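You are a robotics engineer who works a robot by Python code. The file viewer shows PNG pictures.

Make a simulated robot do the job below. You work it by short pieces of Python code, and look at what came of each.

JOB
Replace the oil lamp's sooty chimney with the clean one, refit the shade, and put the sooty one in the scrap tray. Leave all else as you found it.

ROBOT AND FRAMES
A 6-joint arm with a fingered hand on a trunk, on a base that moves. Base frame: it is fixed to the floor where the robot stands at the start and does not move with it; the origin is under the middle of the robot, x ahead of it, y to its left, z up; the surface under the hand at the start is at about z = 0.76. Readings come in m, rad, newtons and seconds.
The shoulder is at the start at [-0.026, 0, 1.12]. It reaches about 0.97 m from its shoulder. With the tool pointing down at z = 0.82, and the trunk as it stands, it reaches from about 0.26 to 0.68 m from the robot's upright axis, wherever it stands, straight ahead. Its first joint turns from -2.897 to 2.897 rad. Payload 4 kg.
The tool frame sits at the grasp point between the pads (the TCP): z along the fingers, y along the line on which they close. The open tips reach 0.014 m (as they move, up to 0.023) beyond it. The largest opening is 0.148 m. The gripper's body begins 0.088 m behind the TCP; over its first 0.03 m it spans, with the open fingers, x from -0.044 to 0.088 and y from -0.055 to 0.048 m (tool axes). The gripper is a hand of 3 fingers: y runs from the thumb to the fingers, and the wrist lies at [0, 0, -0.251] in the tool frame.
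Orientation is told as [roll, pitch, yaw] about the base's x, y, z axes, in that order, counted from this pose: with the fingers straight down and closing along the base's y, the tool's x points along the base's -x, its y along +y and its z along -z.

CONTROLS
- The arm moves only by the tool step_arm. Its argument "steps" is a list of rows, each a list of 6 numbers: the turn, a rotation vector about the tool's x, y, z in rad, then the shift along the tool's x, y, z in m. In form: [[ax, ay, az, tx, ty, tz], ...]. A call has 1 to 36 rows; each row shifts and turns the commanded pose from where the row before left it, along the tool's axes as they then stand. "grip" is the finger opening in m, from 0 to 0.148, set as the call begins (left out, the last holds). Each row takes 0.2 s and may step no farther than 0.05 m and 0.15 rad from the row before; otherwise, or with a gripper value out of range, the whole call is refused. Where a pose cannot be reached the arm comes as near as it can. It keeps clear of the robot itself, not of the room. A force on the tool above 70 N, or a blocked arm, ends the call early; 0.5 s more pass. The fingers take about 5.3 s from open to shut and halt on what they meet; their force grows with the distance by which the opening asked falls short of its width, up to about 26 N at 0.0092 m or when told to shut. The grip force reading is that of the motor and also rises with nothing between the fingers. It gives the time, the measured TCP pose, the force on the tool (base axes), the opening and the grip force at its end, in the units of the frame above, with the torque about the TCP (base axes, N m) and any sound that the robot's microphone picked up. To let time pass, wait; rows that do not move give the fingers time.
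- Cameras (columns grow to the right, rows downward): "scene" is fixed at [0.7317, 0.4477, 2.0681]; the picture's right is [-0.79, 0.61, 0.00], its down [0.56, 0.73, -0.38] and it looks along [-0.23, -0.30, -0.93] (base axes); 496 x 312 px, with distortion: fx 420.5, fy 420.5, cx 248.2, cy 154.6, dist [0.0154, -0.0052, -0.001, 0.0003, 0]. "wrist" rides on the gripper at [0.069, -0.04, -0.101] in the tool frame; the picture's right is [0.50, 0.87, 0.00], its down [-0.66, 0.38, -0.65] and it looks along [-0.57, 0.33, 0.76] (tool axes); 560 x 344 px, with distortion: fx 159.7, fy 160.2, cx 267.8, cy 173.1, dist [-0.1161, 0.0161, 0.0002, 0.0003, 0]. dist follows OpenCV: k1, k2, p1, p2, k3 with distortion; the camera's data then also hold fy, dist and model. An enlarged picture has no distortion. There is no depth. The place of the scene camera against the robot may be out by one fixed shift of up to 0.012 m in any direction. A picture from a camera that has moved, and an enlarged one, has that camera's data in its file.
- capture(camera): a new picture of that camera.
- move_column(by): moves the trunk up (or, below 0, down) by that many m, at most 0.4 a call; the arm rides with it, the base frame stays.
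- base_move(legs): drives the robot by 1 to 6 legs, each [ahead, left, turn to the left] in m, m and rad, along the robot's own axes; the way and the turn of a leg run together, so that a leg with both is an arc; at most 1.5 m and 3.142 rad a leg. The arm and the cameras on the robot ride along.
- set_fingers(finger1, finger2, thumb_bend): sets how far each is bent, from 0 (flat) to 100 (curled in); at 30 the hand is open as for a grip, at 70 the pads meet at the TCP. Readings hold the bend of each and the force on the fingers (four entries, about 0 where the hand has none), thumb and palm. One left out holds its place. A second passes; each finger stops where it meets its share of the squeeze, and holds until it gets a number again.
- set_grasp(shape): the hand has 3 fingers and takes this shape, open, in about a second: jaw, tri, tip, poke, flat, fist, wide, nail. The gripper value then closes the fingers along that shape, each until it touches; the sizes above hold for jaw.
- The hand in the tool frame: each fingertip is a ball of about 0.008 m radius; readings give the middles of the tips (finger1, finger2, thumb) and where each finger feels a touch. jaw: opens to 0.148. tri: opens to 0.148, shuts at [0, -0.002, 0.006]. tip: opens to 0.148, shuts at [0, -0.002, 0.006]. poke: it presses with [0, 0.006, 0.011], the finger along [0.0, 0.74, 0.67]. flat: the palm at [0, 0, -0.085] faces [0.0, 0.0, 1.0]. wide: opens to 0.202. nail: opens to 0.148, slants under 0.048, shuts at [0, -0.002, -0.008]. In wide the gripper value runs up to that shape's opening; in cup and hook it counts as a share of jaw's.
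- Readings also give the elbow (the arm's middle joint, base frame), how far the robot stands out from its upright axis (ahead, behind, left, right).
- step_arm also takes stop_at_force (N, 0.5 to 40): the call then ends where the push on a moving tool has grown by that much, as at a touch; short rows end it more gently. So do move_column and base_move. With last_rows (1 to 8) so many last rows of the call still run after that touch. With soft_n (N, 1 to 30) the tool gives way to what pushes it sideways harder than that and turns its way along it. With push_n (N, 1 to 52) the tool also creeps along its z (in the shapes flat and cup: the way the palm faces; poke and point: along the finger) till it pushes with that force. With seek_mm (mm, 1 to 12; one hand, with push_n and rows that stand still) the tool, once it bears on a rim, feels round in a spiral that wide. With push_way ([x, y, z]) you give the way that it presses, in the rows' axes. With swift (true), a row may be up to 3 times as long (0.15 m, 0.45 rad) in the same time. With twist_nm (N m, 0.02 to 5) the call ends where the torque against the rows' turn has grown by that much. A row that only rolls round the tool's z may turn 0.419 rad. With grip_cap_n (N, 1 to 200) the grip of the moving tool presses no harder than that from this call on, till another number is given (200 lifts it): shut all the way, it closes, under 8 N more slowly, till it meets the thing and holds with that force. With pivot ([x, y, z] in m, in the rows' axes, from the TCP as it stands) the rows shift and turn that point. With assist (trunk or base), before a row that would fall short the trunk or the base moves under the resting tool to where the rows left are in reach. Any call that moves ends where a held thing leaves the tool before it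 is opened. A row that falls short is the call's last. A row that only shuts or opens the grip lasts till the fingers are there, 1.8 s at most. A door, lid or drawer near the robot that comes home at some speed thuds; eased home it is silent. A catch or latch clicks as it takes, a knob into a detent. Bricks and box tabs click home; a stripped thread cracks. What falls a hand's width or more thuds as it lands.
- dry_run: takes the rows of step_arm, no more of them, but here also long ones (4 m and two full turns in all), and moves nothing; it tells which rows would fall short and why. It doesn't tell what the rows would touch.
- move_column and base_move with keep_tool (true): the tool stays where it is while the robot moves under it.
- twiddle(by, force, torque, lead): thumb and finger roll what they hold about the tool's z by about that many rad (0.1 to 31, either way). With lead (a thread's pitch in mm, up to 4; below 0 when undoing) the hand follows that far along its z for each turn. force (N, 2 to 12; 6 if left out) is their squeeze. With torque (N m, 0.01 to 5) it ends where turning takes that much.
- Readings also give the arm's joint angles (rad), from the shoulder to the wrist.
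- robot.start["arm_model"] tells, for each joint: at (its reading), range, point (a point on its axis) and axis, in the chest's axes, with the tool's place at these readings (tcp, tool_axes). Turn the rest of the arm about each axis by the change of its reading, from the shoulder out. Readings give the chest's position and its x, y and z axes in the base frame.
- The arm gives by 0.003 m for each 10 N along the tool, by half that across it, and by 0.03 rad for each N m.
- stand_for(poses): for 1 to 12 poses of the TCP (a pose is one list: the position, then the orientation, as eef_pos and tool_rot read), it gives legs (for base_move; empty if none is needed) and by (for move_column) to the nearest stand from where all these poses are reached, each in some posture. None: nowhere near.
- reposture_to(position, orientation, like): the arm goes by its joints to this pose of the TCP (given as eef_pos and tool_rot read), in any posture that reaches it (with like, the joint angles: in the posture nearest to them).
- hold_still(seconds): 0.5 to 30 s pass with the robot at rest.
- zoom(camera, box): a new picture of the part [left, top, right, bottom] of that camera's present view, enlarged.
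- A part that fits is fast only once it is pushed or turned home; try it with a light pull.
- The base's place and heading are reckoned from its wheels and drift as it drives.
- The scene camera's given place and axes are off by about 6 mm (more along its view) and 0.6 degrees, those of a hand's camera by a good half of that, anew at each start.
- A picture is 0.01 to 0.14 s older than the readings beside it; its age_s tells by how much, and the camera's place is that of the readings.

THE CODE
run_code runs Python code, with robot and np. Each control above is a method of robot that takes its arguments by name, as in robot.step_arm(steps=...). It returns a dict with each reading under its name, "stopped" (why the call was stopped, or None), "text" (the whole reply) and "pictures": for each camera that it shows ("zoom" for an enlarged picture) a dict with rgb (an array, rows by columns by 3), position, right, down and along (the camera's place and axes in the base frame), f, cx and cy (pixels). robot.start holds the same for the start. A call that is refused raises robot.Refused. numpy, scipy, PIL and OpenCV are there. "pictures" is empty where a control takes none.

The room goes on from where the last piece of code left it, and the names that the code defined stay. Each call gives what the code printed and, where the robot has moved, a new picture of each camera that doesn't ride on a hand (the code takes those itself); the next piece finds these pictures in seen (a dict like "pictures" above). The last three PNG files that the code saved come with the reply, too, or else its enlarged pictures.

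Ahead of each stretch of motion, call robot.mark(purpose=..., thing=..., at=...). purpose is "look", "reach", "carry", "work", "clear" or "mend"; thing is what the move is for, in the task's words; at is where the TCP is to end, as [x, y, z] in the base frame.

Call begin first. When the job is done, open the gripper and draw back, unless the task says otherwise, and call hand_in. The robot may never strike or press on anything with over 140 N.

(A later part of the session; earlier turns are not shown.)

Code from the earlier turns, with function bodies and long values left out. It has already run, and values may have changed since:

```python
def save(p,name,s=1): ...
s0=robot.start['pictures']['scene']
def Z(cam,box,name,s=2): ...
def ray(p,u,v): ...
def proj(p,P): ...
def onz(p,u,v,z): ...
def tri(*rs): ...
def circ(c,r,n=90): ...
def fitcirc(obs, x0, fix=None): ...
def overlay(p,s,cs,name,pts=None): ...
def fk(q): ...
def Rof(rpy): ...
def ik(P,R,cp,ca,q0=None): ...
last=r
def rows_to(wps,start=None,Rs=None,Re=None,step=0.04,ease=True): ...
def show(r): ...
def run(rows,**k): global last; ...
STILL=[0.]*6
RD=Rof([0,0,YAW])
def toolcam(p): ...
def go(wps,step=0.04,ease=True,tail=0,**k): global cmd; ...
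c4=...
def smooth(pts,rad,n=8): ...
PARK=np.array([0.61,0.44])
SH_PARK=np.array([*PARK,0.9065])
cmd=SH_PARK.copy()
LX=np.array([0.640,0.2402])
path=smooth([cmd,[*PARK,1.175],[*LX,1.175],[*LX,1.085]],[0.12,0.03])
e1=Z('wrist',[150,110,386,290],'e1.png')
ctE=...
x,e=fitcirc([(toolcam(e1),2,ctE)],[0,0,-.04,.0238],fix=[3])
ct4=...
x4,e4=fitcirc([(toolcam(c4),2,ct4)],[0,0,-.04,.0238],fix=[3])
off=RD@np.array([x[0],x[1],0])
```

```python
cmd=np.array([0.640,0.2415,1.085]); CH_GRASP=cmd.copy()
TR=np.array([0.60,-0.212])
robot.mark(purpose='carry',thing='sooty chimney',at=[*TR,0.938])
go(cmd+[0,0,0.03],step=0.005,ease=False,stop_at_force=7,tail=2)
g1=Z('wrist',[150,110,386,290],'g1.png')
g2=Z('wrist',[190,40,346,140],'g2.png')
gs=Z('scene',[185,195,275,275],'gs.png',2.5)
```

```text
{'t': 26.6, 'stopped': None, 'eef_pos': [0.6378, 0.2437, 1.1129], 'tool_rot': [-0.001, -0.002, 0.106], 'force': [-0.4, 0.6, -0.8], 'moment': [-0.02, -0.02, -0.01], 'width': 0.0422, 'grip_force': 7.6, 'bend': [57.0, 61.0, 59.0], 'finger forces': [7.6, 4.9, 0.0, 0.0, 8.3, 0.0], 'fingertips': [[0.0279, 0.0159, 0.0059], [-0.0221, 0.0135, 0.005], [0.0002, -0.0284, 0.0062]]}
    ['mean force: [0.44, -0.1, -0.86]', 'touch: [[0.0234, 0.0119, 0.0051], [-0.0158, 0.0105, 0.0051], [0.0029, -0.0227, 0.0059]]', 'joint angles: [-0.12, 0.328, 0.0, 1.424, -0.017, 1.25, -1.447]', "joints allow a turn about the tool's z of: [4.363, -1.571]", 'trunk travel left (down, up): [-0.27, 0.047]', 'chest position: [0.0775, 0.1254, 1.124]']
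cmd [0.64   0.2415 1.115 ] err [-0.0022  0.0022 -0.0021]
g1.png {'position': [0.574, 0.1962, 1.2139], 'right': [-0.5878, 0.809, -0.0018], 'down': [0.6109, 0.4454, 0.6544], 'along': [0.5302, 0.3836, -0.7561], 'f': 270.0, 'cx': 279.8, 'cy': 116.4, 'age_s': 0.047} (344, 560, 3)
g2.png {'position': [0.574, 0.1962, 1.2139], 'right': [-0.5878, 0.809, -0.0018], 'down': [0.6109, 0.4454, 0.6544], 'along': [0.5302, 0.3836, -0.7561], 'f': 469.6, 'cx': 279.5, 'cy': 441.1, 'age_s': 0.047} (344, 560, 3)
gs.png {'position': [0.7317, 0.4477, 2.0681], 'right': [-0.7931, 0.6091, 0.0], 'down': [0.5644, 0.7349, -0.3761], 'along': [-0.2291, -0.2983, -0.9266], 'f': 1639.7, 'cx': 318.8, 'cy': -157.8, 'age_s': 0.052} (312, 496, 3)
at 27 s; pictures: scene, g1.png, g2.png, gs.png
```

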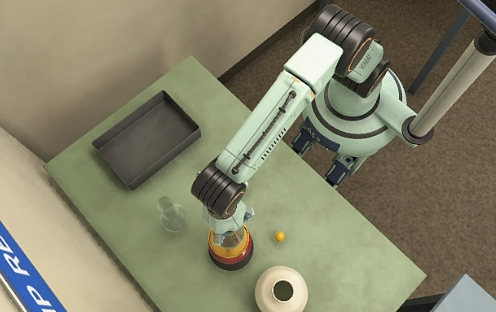

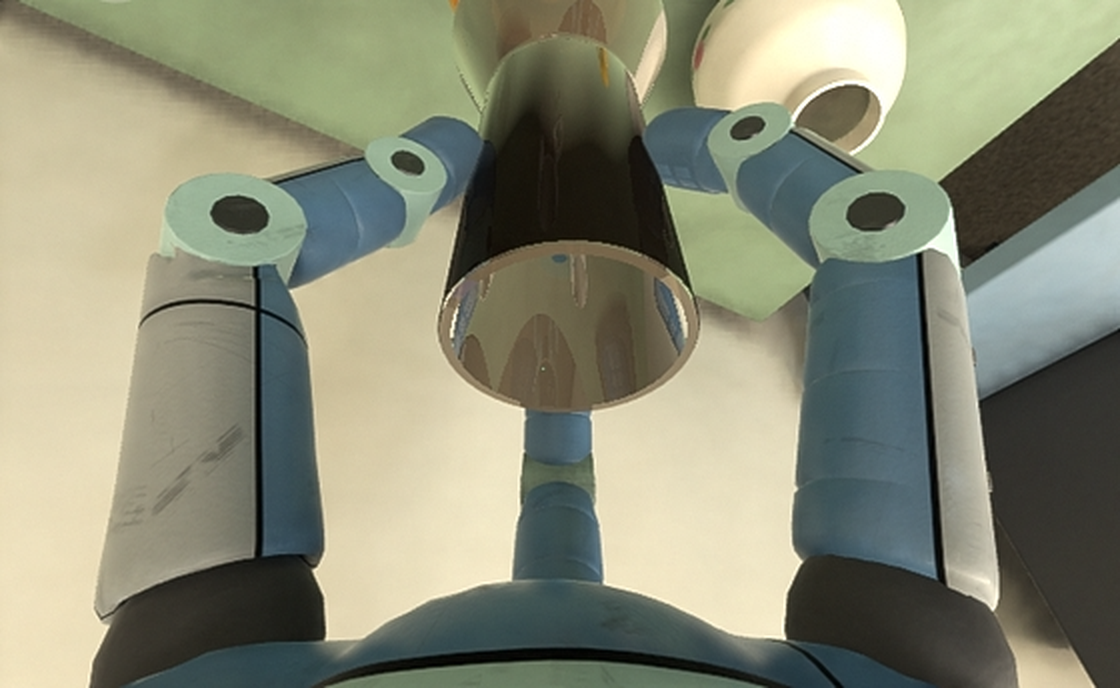

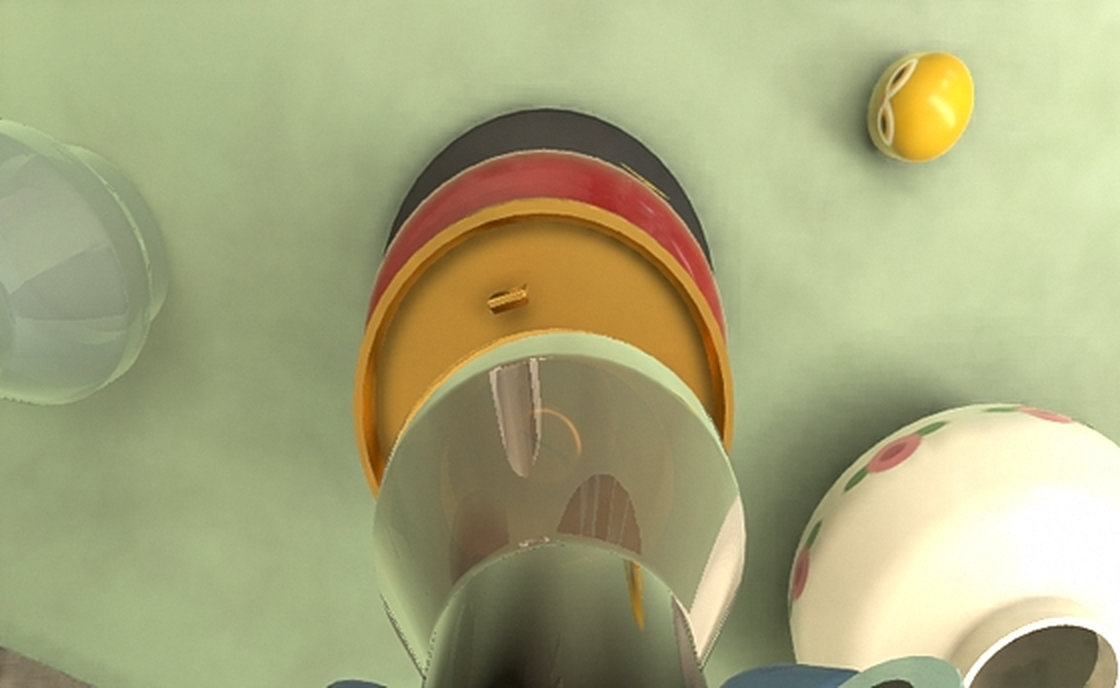

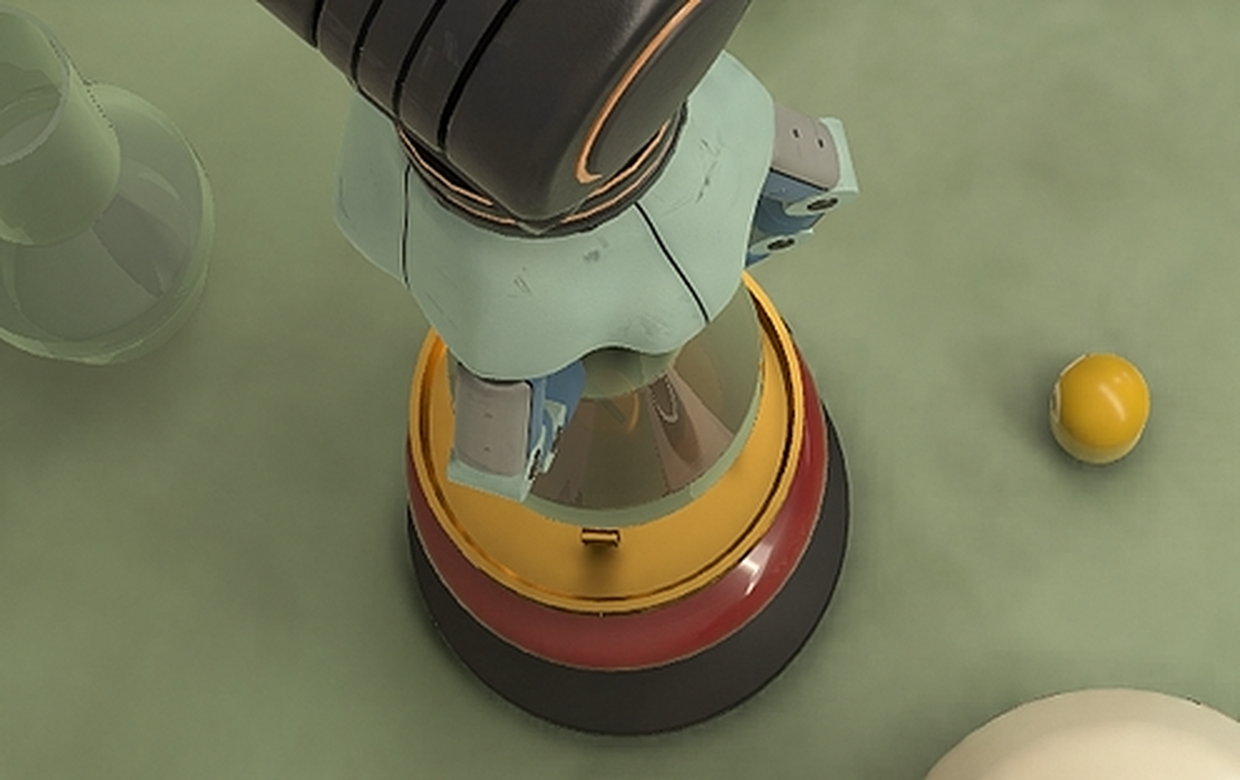

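```python
cmd=np.array([0.6386,0.2432,1.1143])
for n,a in [('t1',(491,270)),('t2',(598,379)),('t3',(385,558)),('t4',(275,432))]: print(n,onz(s0,a[0]/3,a[1]/3,0.815))
TR=np.array([0.60,-0.212])
path=smooth([cmd,[0.6395,0.2415,1.185],[*TR,1.17],[*TR,0.96]],[0.025,0.12])
rows=rows_to(path,start=cmd,Rs=RD,step=0.032); d=robot.dry_run(steps=rows); print(len(rows),d['text'])
if d['text'].startswith('every row'):
    go(path,step=0.032,tail=2)
    h1=robot.capture(camera='wrist')['pictures']['wrist']; save(h1,'h1.png',2)
    hs=Z('scene',[195,212,270,272],'hs.png',2.5)
    hs2=Z('scene',[85,80,215,195],'hs2.png',2.5)
```

```text
t1 [ 0.5061 -0.3215  0.815 ]
t2 [ 0.4886 -0.134   0.815 ]
t3 [ 0.7828 -0.0995  0.815 ]
t4 [ 0.8021 -0.2942  0.815 ]
23 every row is in reach
fingertips at the last pose, as now bent (base frame): [[0.57, -0.197, 0.953], [0.62, -0.195, 0.954], [0.603, -0.238, 0.953]]
{'t': 31.7, 'stopped': None, 'eef_pos': [0.6007, -0.2098, 0.9598], 'tool_rot': [-0.001, 0.0, 0.106], 'force': [-0.8, -0.1, -1.5], 'moment': [-0.01, -0.05, 0.01], 'width': 0.041, 'grip_force': 8.4, 'bend': [57.0, 61.0, 59.0], 'finger forces': [7.9, 3.5, 0.0, 0.0, 8.8, 0.0], 'fingertips': [[0.0267, 0.0146, 0.0057], [-0.0222, 0.0122, 0.0064], [-0.0007, -0.0292, 0.0062]]}
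    ['mean force: [0.54, -0.42, -1.57]', 'touch: [[0.0242, 0.0113, 0.0061], [-0.0146, 0.0109, 0.0073], [0.0012, -0.0221, 0.0064]]', 'joint angles: [0.726, 0.658, 0.0, 1.381, 0.108, 1.004, -2.351]', "joints allow a turn about the tool's z of: [5.236, -0.524]", 'trunk travel left (down, up): [-0.27, 0.047]', 'chest position: [0.0774, 0.1254, 1.124]']
cmd [ 0.6   -0.212  0.96 ] err [ 0.0007  0.0022 -0.0002]
hs.png {'position': [0.7317, 0.4477, 2.0681], 'right': [-0.7931, 0.6091, 0.0], 'down': [0.5644, 0.7349, -0.3761], 'along': [-0.2291, -0.2983, -0.9266], 'f': 2186.1, 'cx': 329.6, 'cy': -298.6, 'age_s': 0.029} (312, 496, 3)
hs2.png {'position': [0.7317, 0.4477, 2.0681], 'right': [-0.7931, 0.6091, 0.0], 'down': [0.5644, 0.7349, -0.3761], 'along': [-0.2291, -0.2983, -0.9266], 'f': 1139.4, 'cx': 513.6, 'cy': 201.9, 'age_s': 0.029} (312, 496, 3)
at 32 s; pictures: scene, h1.png, hs.png, hs2.png
```

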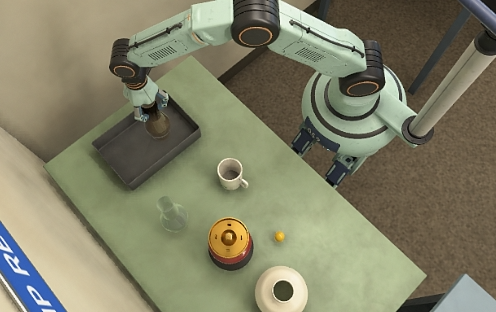

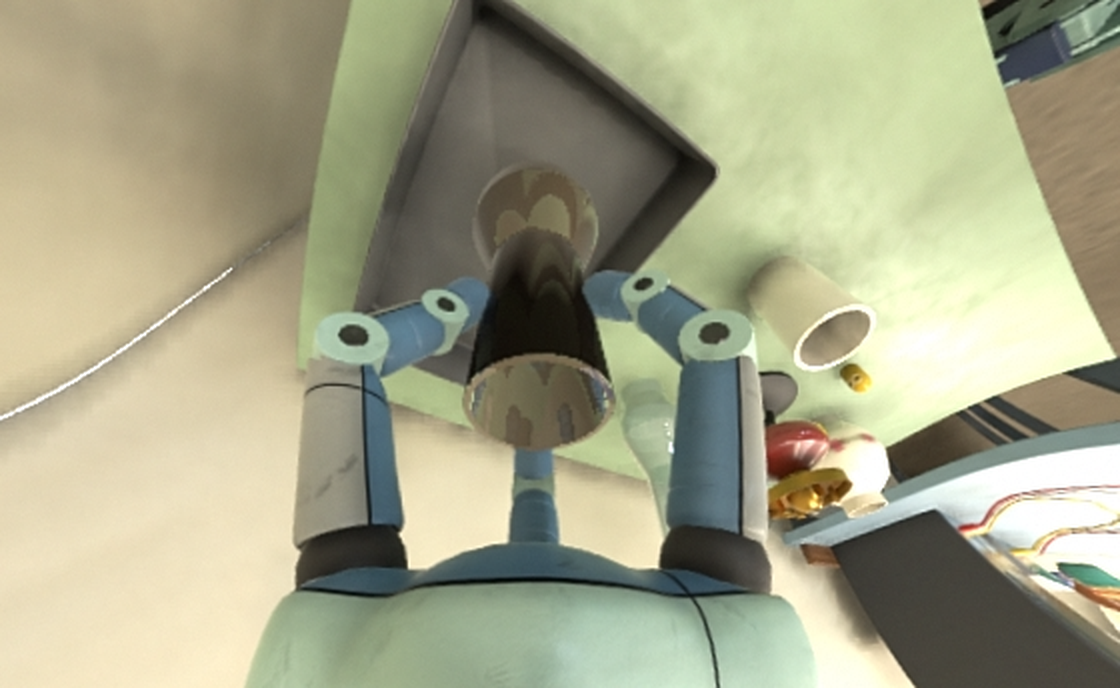

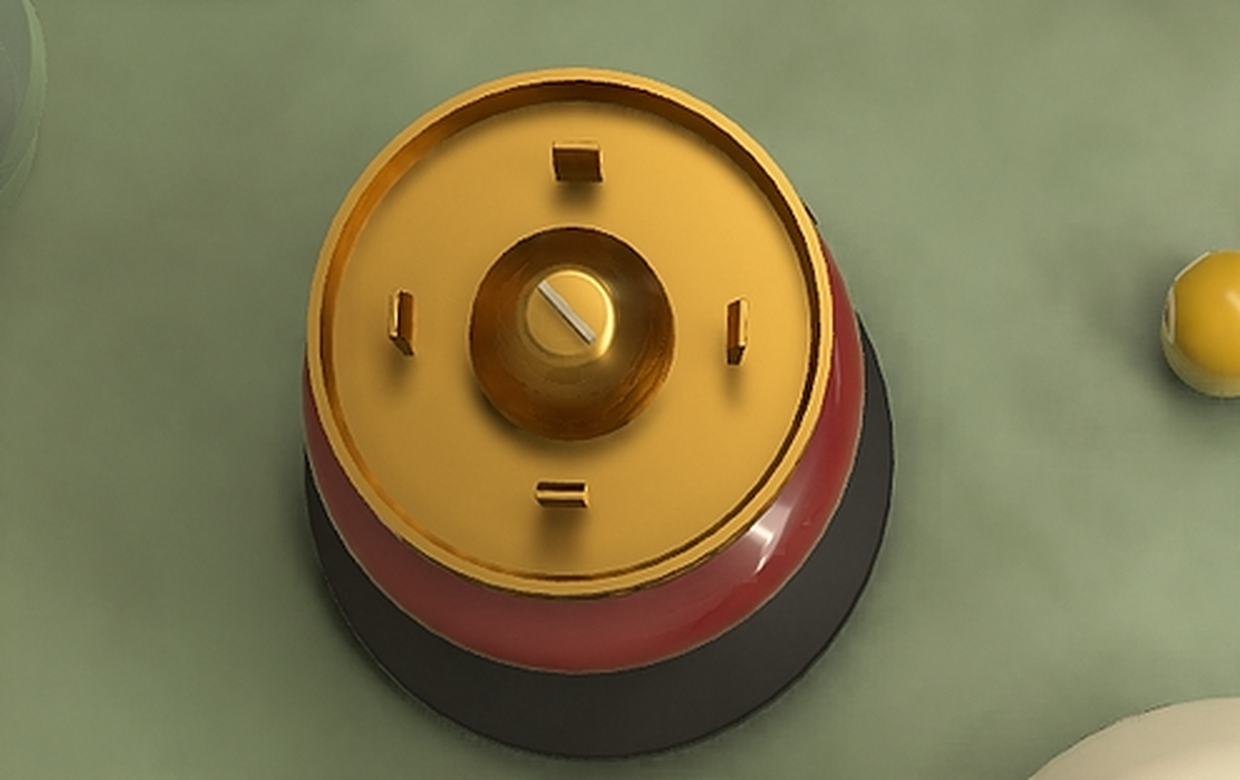

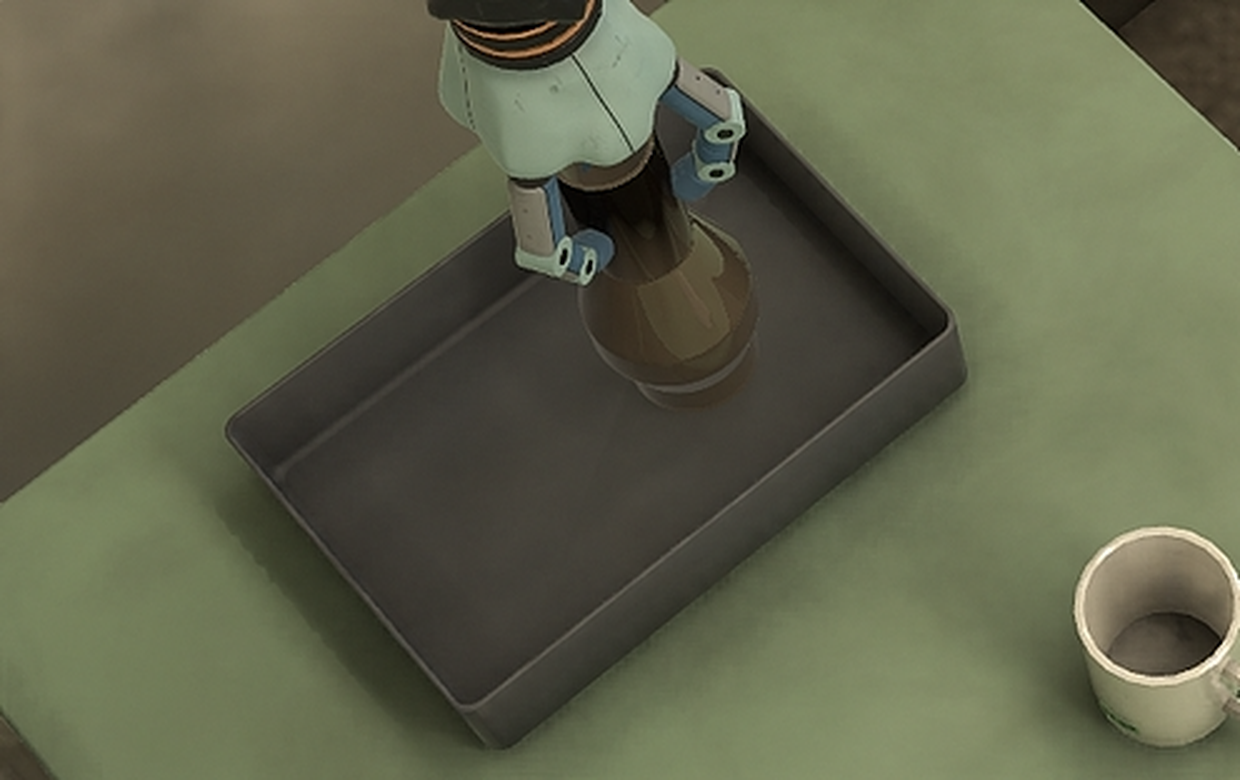

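```python
h2=Z('wrist',[370,205,450,270],'h2.png')
go([*TR,0.925],step=0.003,ease=False,stop_at_force=2.5)
h3=Z('wrist',[150,60,386,240],'h3.png')
hs3=Z('scene',[115,85,195,150],'hs3.png',2.5)
```

```text
h2.png {'position': [0.5367, -0.2574, 1.0589], 'right': [-0.5889, 0.8082, 0.0004], 'down': [0.6121, 0.4457, 0.6532], 'along': [0.5278, 0.3849, -0.7572], 'f': 641.6, 'cx': -388.5, 'cy': -135.0, 'age_s': 0.024} (344, 560, 3)
{'t': 34.0, 'stopped': "stopped in row 9: the force on the tool changed by as much as was asked; the commanded pose now lies on the row's line, as far along as the tool got", 'eef_pos': [0.6, -0.2096, 0.9384], 'tool_rot': [-0.001, 0.0, 0.106], 'force': [0.2, 0.2, 0.4], 'moment': [-0.01, -0.02, 0.03], 'width': 0.0423, 'grip_force': 7.9, 'bend': [57.0, 61.0, 59.0], 'finger forces': [8.1, 3.6, 0.0, 0.0, 9.3, 0.0], 'fingertips': [[0.029, 0.0149, 0.0044], [-0.0216, 0.0121, 0.0055], [-0.0007, -0.0292, 0.0062]]}
    ['touch: [[0.0245, 0.0115, 0.0053], [-0.0159, 0.0093, 0.0051], [0.0023, -0.0236, 0.0059]]', 'joint angles: [0.723, 0.682, 0.0, 1.396, 0.112, 0.962, -2.351]', "joints allow a turn about the tool's z of: [5.236, -0.524]", 'trunk travel left (down, up): [-0.27, 0.047]', 'chest position: [0.0774, 0.1254, 1.124]', "stopped in row 9: the force on the tool changed by as much as was asked; the commanded pose now lies on the row's line, as far along as the tool got"]
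STOPPED stopped in row 9: the force on the tool changed by as much as was asked; the commanded pose now lies on the row's line, as far along as the tool got
cmd [ 0.6    -0.2096  0.9384] err [0. 0. 0.]
h3.png {'position': [0.5358, -0.2561, 1.0395], 'right': [-0.5889, 0.8082, 0.0004], 'down': [0.6109, 0.4448, 0.655], 'along': [0.5292, 0.3858, -0.7557], 'f': 270.5, 'cx': 279.8, 'cy': 219.6, 'age_s': 0.028} (344, 560, 3)
hs3.png {'position': [0.7317, 0.4477, 2.0681], 'right': [-0.7931, 0.6091, 0.0], 'down': [0.5644, 0.7349, -0.3761], 'along': [-0.2291, -0.2983, -0.9266], 'f': 2016.7, 'cx': 694.5, 'cy': 333.3, 'age_s': 0.034} (312, 496, 3)
at 34 s; pictures: scene, h2.png, h3.png, hs3.png
```

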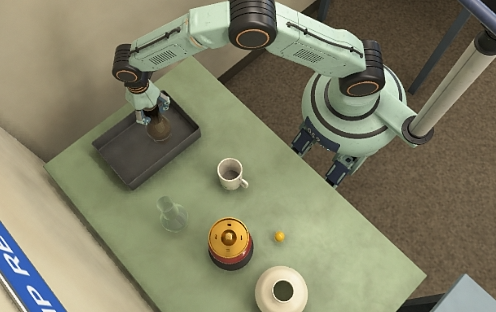

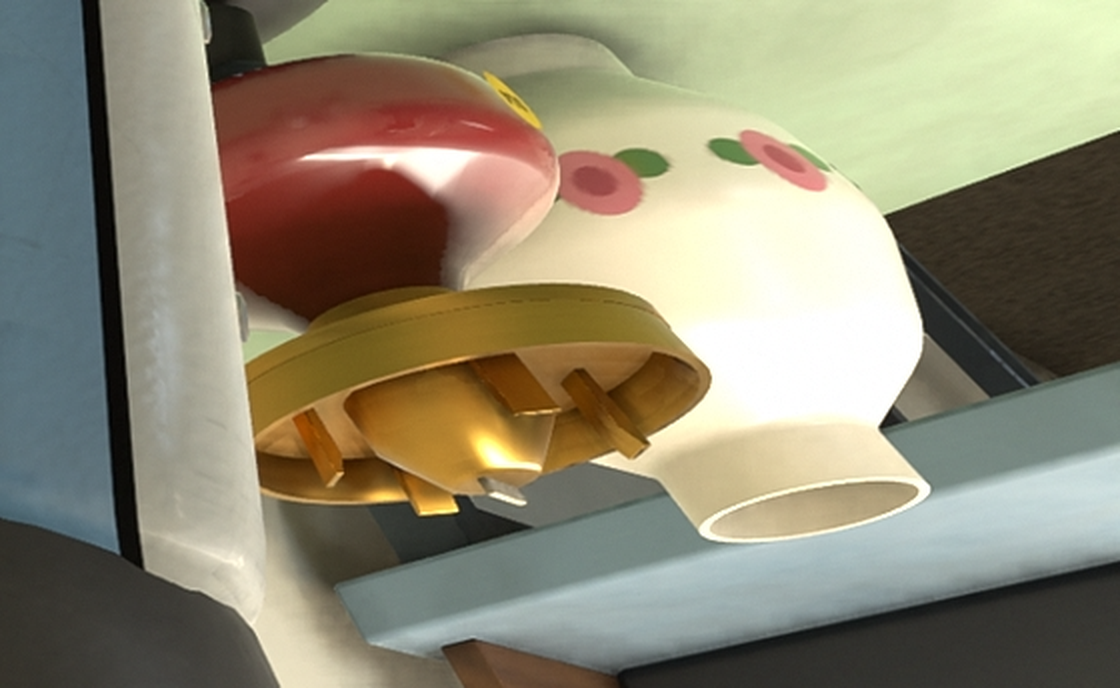

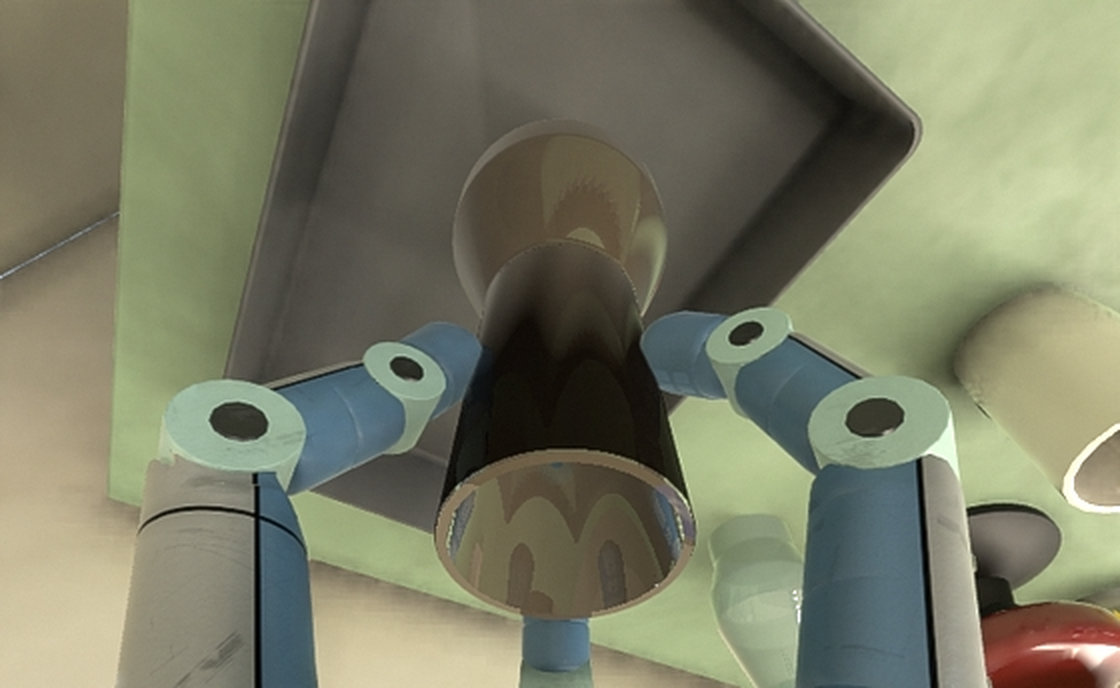

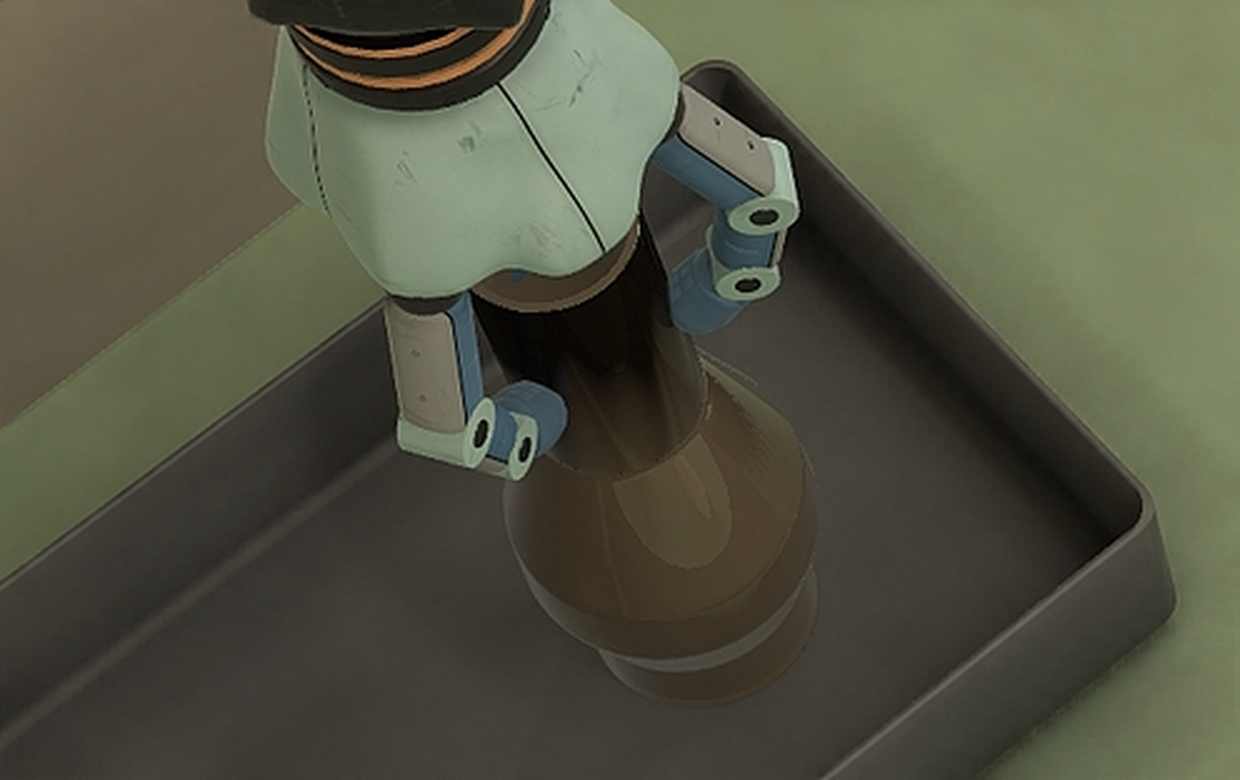

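```python
cmd=np.array([0.6002,-0.2105,0.9384])
robot.mark(purpose='clear',thing='sooty chimney',at=[*TR,1.02])
run([STILL],grip=0.082)
i0=Z('wrist',[150,60,386,240],'i0.png')
CX=np.array([0.7285,0.0735])
robot.mark(purpose='reach',thing='clean chimney',at=[*CX,0.9345])
path=smooth([cmd,[cmd[0],cmd[1],1.035],[*CX,1.035],[*CX,0.9345]],[0.035,0.035])
rows=rows_to(path,start=cmd,Rs=RD,step=0.035); d=robot.dry_run(steps=rows); print(len(rows),d['text'])
if d['text'].startswith('every row') and max(last['finger forces'])<0.5:
    go(path,step=0.035,tail=1)
    i1=Z('wrist',[150,110,386,290],'i1.png')
    i2=Z('wrist',[190,40,346,140],'i2.png')
```

```text
{'t': 35.2, 'stopped': None, 'eef_pos': [0.6, -0.2096, 0.9385], 'tool_rot': [-0.001, 0.0, 0.106], 'force': [0.6, -0.1, 0.6], 'moment': [0.02, -0.01, 0.02], 'width': 0.0821, 'grip_force': 0.0, 'bend': [48.0, 48.0, 48.0], 'finger forces': [0.0, 0.1, 0.0, 0.0, 0.0, 0.0], 'fingertips': [[0.0431, 0.0239, 0.0061], [-0.0411, 0.0236, 0.0061], [0.0003, -0.049, 0.0059]]}
    ['mean force: [-0.17, 0.19, 0.19]', 'joint angles: [0.723, 0.682, 0.0, 1.396, 0.112, 0.962, -2.351]', "joints allow a turn about the tool's z of: [5.236, -0.524]", 'trunk travel left (down, up): [-0.27, 0.047]', 'chest position: [0.0775, 0.1254, 1.124]']
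i0.png {'position': [0.5359, -0.2561, 1.0396], 'right': [-0.5889, 0.8082, 0.0004], 'down': [0.6108, 0.4447, 0.6551], 'along': [0.5293, 0.386, -0.7556], 'f': 270.5, 'cx': 279.8, 'cy': 219.6, 'age_s': 0.031} (344, 560, 3)
15 every row is in reach
fingertips at the last pose, as now bent (base frame): [[0.683, 0.093, 0.93], [0.767, 0.102, 0.93], [0.733, 0.025, 0.93]]
{'t': 38.8, 'stopped': None, 'eef_pos': [0.727, 0.0732, 0.9362], 'tool_rot': [-0.001, 0.0, 0.106], 'force': [0.4, -0.3, 0.0], 'moment': [-0.01, 0.0, 0.02], 'width': 0.0822, 'grip_force': 0.1, 'bend': [48.0, 48.0, 48.0], 'finger forces': [0.0, 0.0, 0.0, 0.0, 0.0, 0.1], 'fingertips': [[0.0431, 0.0239, 0.0061], [-0.0411, 0.0236, 0.0061], [0.0003, -0.049, 0.0059]]}
    ['joint angles: [0.197, 0.723, 0.0, 1.269, 0.031, 1.016, -1.782]', "joints allow a turn about the tool's z of: [4.712, -1.222]", 'trunk travel left (down, up): [-0.27, 0.047]', 'chest position: [0.0774, 0.1254, 1.124]']
cmd [0.7285 0.0735 0.9345] err [-0.0015 -0.0003  0.0017]
i1.png {'position': [0.6634, 0.0255, 1.0352], 'right': [-0.5881, 0.8088, -0.0003], 'down': [0.611, 0.4445, 0.6551], 'along': [0.5299, 0.3852, -0.7555], 'f': 270.0, 'cx': 279.8, 'cy': 116.4, 'age_s': 0.038} (344, 560, 3)
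i2.png {'position': [0.6634, 0.0255, 1.0352], 'right': [-0.5881, 0.8088, -0.0003], 'down': [0.611, 0.4445, 0.6551], 'along': [0.5299, 0.3852, -0.7555], 'f': 469.6, 'cx': 279.5, 'cy': 441.1, 'age_s': 0.038} (344, 560, 3)
at 39 s; pictures: scene, i0.png, i1.png, i2.png
```

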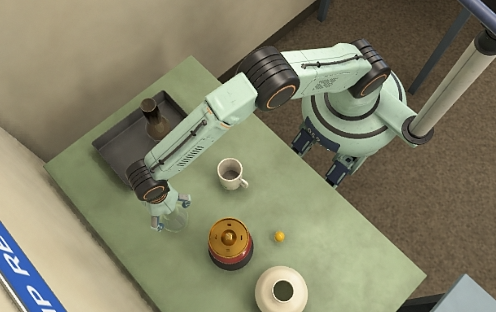

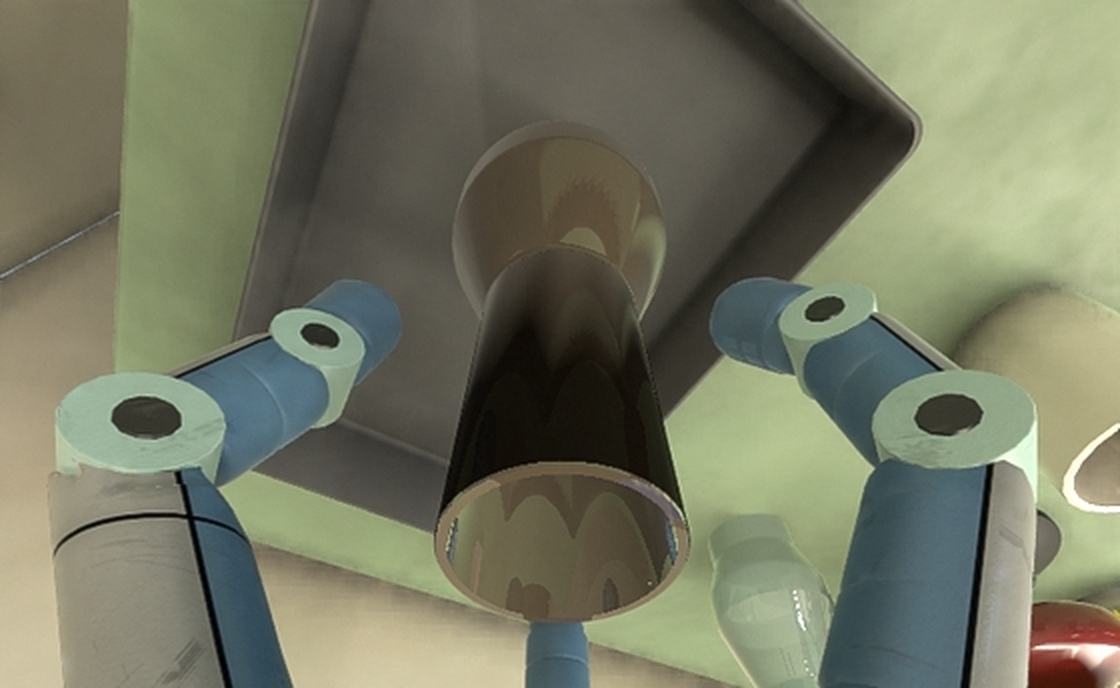

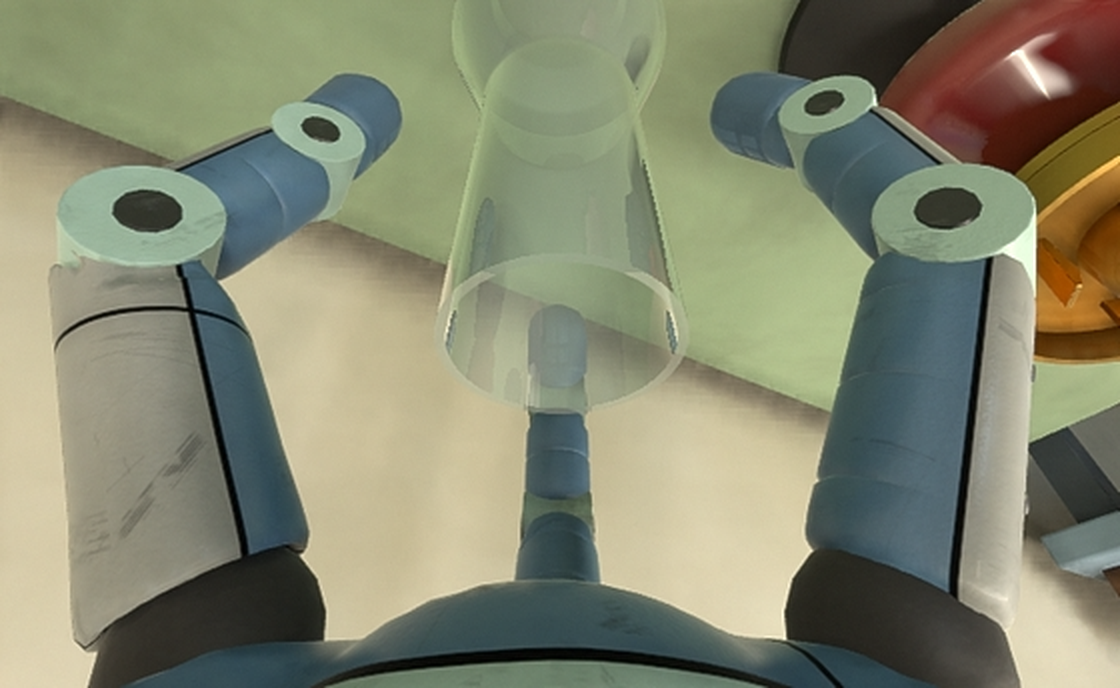

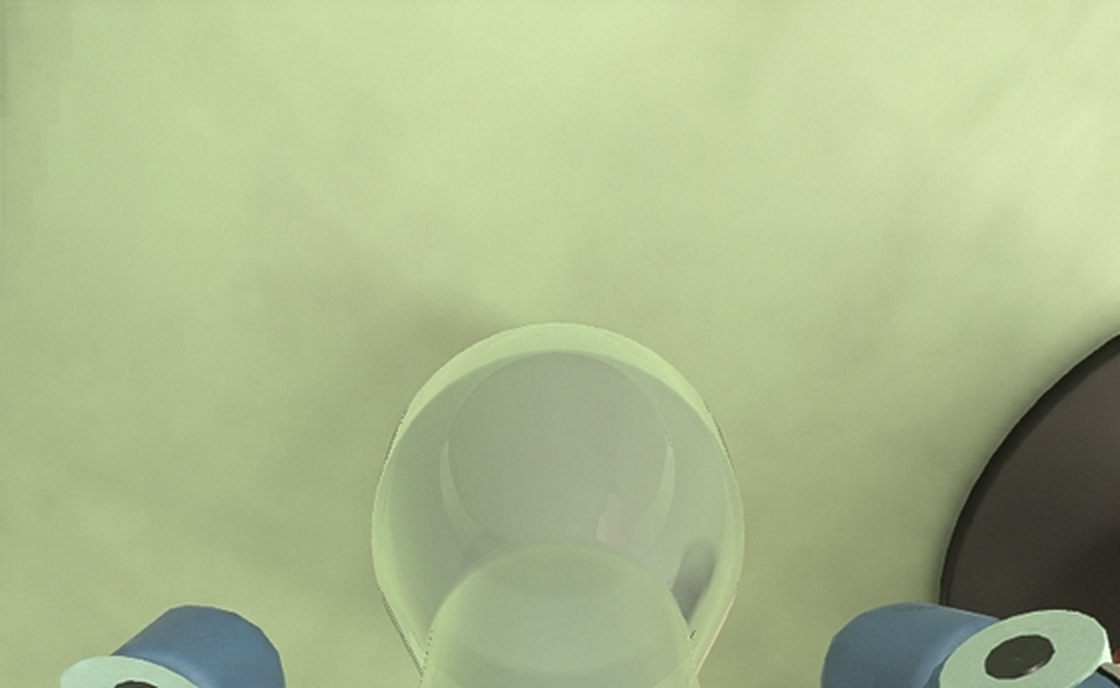

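```python
ctI=[(435,332),(450,292),(498,262),(562,253),(628,263),(676,293),(691,333),(676,373),(628,403),(562,413),(498,403),(450,373)]
x,e=fitcirc([(toolcam(i1),2,ctI)],[0,0,-.04,.0238],fix=[3]); print(x,e)
ctG=[(437,322),(453,281),(502,250),(568,240),(634,250),(685,282),(701,323),(686,367),(636,400),(570,411),(503,400),(453,367)]
xg,e=fitcirc([(toolcam(g1),2,ctG)],[0,0,-.04,.0238],fix=[3]); print(xg,e)
off=RD@np.array([x[0]-0.0008,x[1]+0.0003,0]); print(off)
go(cmd+off,grip=0.0,grip_cap_n=8,tail=7)
j1=Z('wrist',[150,110,386,290],'j1.png')
j2=Z('wrist',[190,40,346,140],'j2.png')
js=Z('scene',[140,188,210,240],'js.png',2.5)
```

```text
[-0.0015  0.0013 -0.0382  0.0238] 0.41071539161084714
[ 0.0023  0.0003 -0.0397  0.0238] 0.5491657725029874
[0.0022 0.0018 0.    ]
{'t': 40.9, 'stopped': None, 'eef_pos': [0.7294, 0.0753, 0.9358], 'tool_rot': [-0.001, 0.0, 0.106], 'force': [-0.4, -0.4, -1.2], 'moment': [-0.01, 0.0, 0.03], 'width': 0.0438, 'grip_force': 0.1, 'bend': [56.0, 61.0, 58.0], 'finger forces': [0.4, 0.4, 0.1, 0.0, 0.6, 0.0], 'fingertips': [[0.0302, 0.0171, 0.0063], [-0.0217, 0.0127, 0.0061], [0.0005, -0.0301, 0.0058]]}
    ['mean force: [-0.02, -0.06, 0.18]', 'touch: [[0.024, 0.0129, 0.0063], [-0.015, 0.0098, 0.0057], [0.0019, -0.0233, 0.0061]]', 'joint angles: [0.194, 0.728, 0.0, 1.255, 0.031, 1.023, -1.778]', "joints allow a turn about the tool's z of: [4.712, -1.222]", 'trunk travel left (down, up): [-0.27, 0.047]', 'chest position: [0.0774, 0.1254, 1.124]']
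cmd [0.7307 0.0753 0.9345] err [-0.0013 -0.      0.0013]
j1.png {'position': [0.6663, 0.0281, 1.0347], 'right': [-0.5885, 0.8086, 0.0019], 'down': [0.6123, 0.444, 0.6543], 'along': [0.5282, 0.3861, -0.7563], 'f': 270.0, 'cx': 279.8, 'cy': 116.4, 'age_s': 0.025} (344, 560, 3)
j2.png {'position': [0.6663, 0.0281, 1.0347], 'right': [-0.5885, 0.8086, 0.0019], 'down': [0.6123, 0.444, 0.6543], 'along': [0.5282, 0.3861, -0.7563], 'f': 469.6, 'cx': 279.5, 'cy': 441.1, 'age_s': 0.025} (344, 560, 3)
js.png {'position': [0.7317, 0.4477, 2.0681], 'right': [-0.7931, 0.6091, 0.0], 'down': [0.5644, 0.7349, -0.3761], 'along': [-0.2291, -0.2983, -0.9266], 'f': 2517.0, 'cx': 685.6, 'cy': -199.9, 'age_s': 0.031} (312, 496, 3)
at 41 s; pictures: scene, j1.png, j2.png, js.png
```

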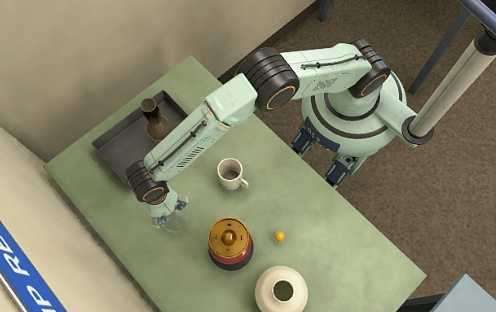

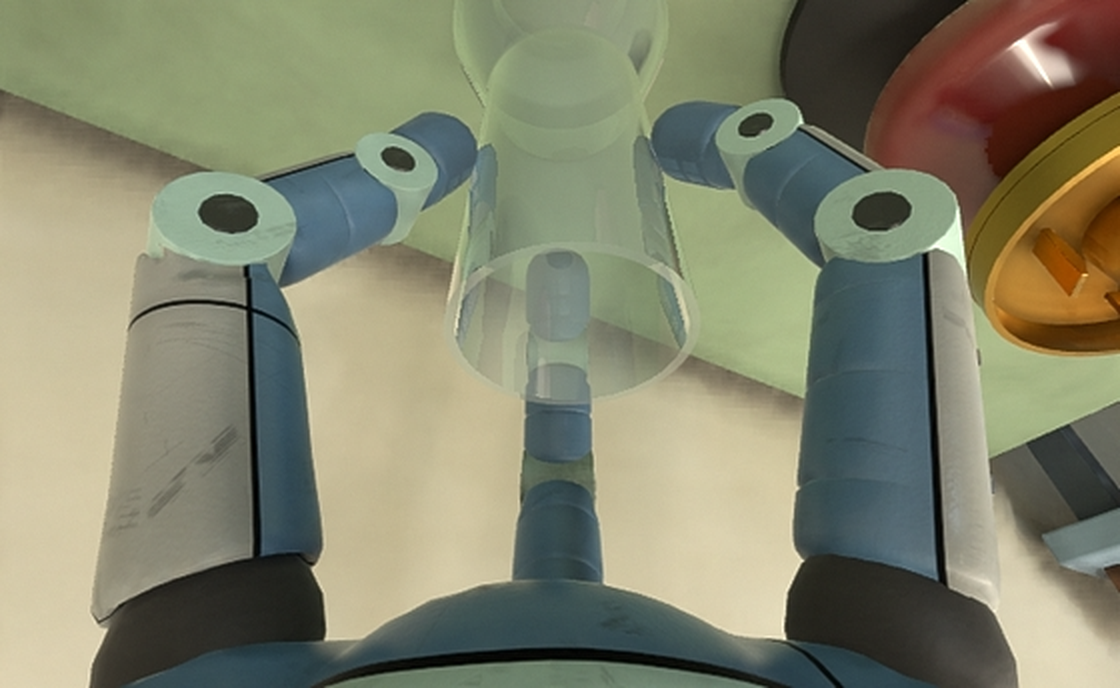

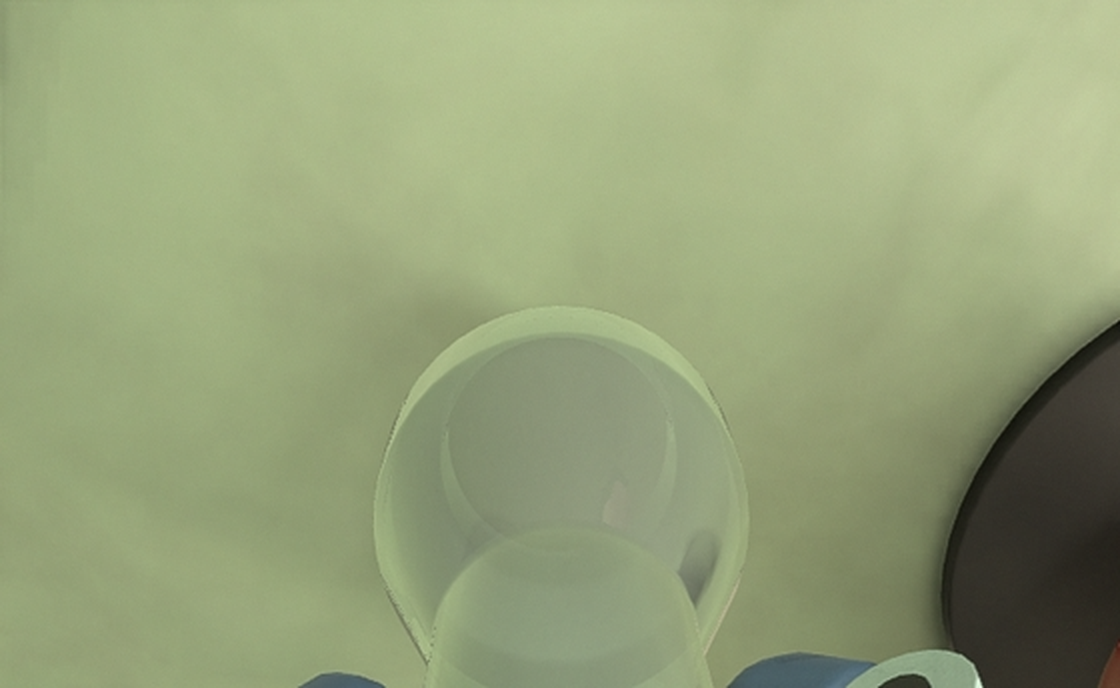

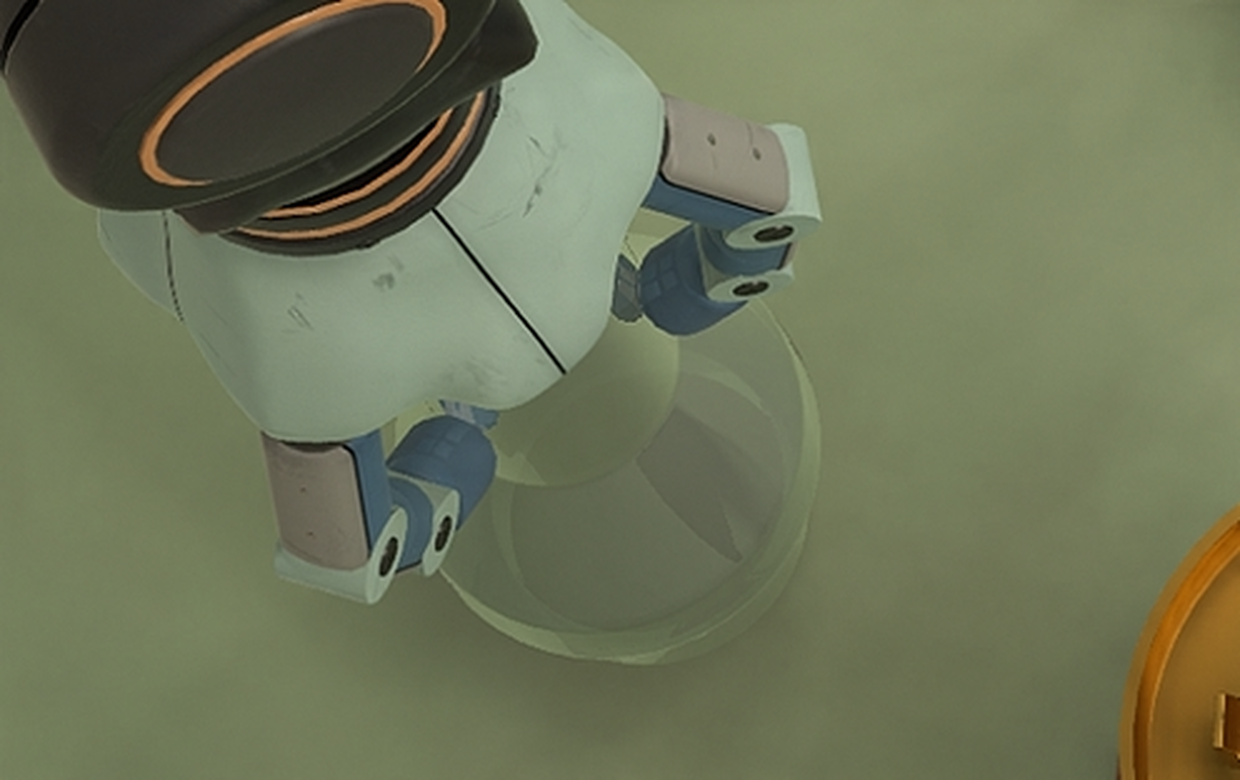

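```python
r=run([STILL]*2)
j1=Z('wrist',[150,110,386,290],'j1.png')
j2=Z('wrist',[190,40,346,140],'j2.png')
js=Z('scene',[140,188,210,240],'js.png',2.5)
```

```text
{'t': 41.8, 'stopped': None, 'eef_pos': [0.7295, 0.0753, 0.9355], 'tool_rot': [-0.001, 0.0, 0.106], 'force': [-0.2, 0.8, 0.1], 'moment': [0.0, -0.02, 0.03], 'width': 0.0422, 'grip_force': 7.3, 'bend': [57.0, 62.0, 58.0], 'finger forces': [7.5, 5.9, 0.0, 0.0, 6.3, 0.0], 'fingertips': [[0.0286, 0.0167, 0.0057], [-0.0203, 0.0112, 0.0049], [-0.0003, -0.0289, 0.0064]]}
    ['mean force: [0.19, -0.17, 0.32]', 'touch: [[0.0242, 0.0131, 0.0054], [-0.0151, 0.0082, 0.005], [0.0018, -0.0244, 0.0054]]', 'joint angles: [0.194, 0.728, 0.0, 1.255, 0.031, 1.023, -1.778]', "joints allow a turn about the tool's z of: [4.712, -1.222]", 'trunk travel left (down, up): [-0.27, 0.047]', 'chest position: [0.0775, 0.1254, 1.124]']
j1.png {'position': [0.6664, 0.0281, 1.0343], 'right': [-0.5885, 0.8085, 0.0017], 'down': [0.6122, 0.4442, 0.6542], 'along': [0.5282, 0.386, -0.7564], 'f': 270.0, 'cx': 279.8, 'cy': 116.4, 'age_s': 0.027} (344, 560, 3)
j2.png {'position': [0.6664, 0.0281, 1.0343], 'right': [-0.5885, 0.8085, 0.0017], 'down': [0.6122, 0.4442, 0.6542], 'along': [0.5282, 0.386, -0.7564], 'f': 469.6, 'cx': 279.5, 'cy': 441.1, 'age_s': 0.027} (344, 560, 3)
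js.png {'position': [0.7317, 0.4477, 2.0681], 'right': [-0.7931, 0.6091, 0.0], 'down': [0.5644, 0.7349, -0.3761], 'along': [-0.2291, -0.2983, -0.9266], 'f': 2517.0, 'cx': 685.6, 'cy': -199.9, 'age_s': 0.032} (312, 496, 3)
at 42 s; pictures: scene, j1.png, j2.png, js.png
```

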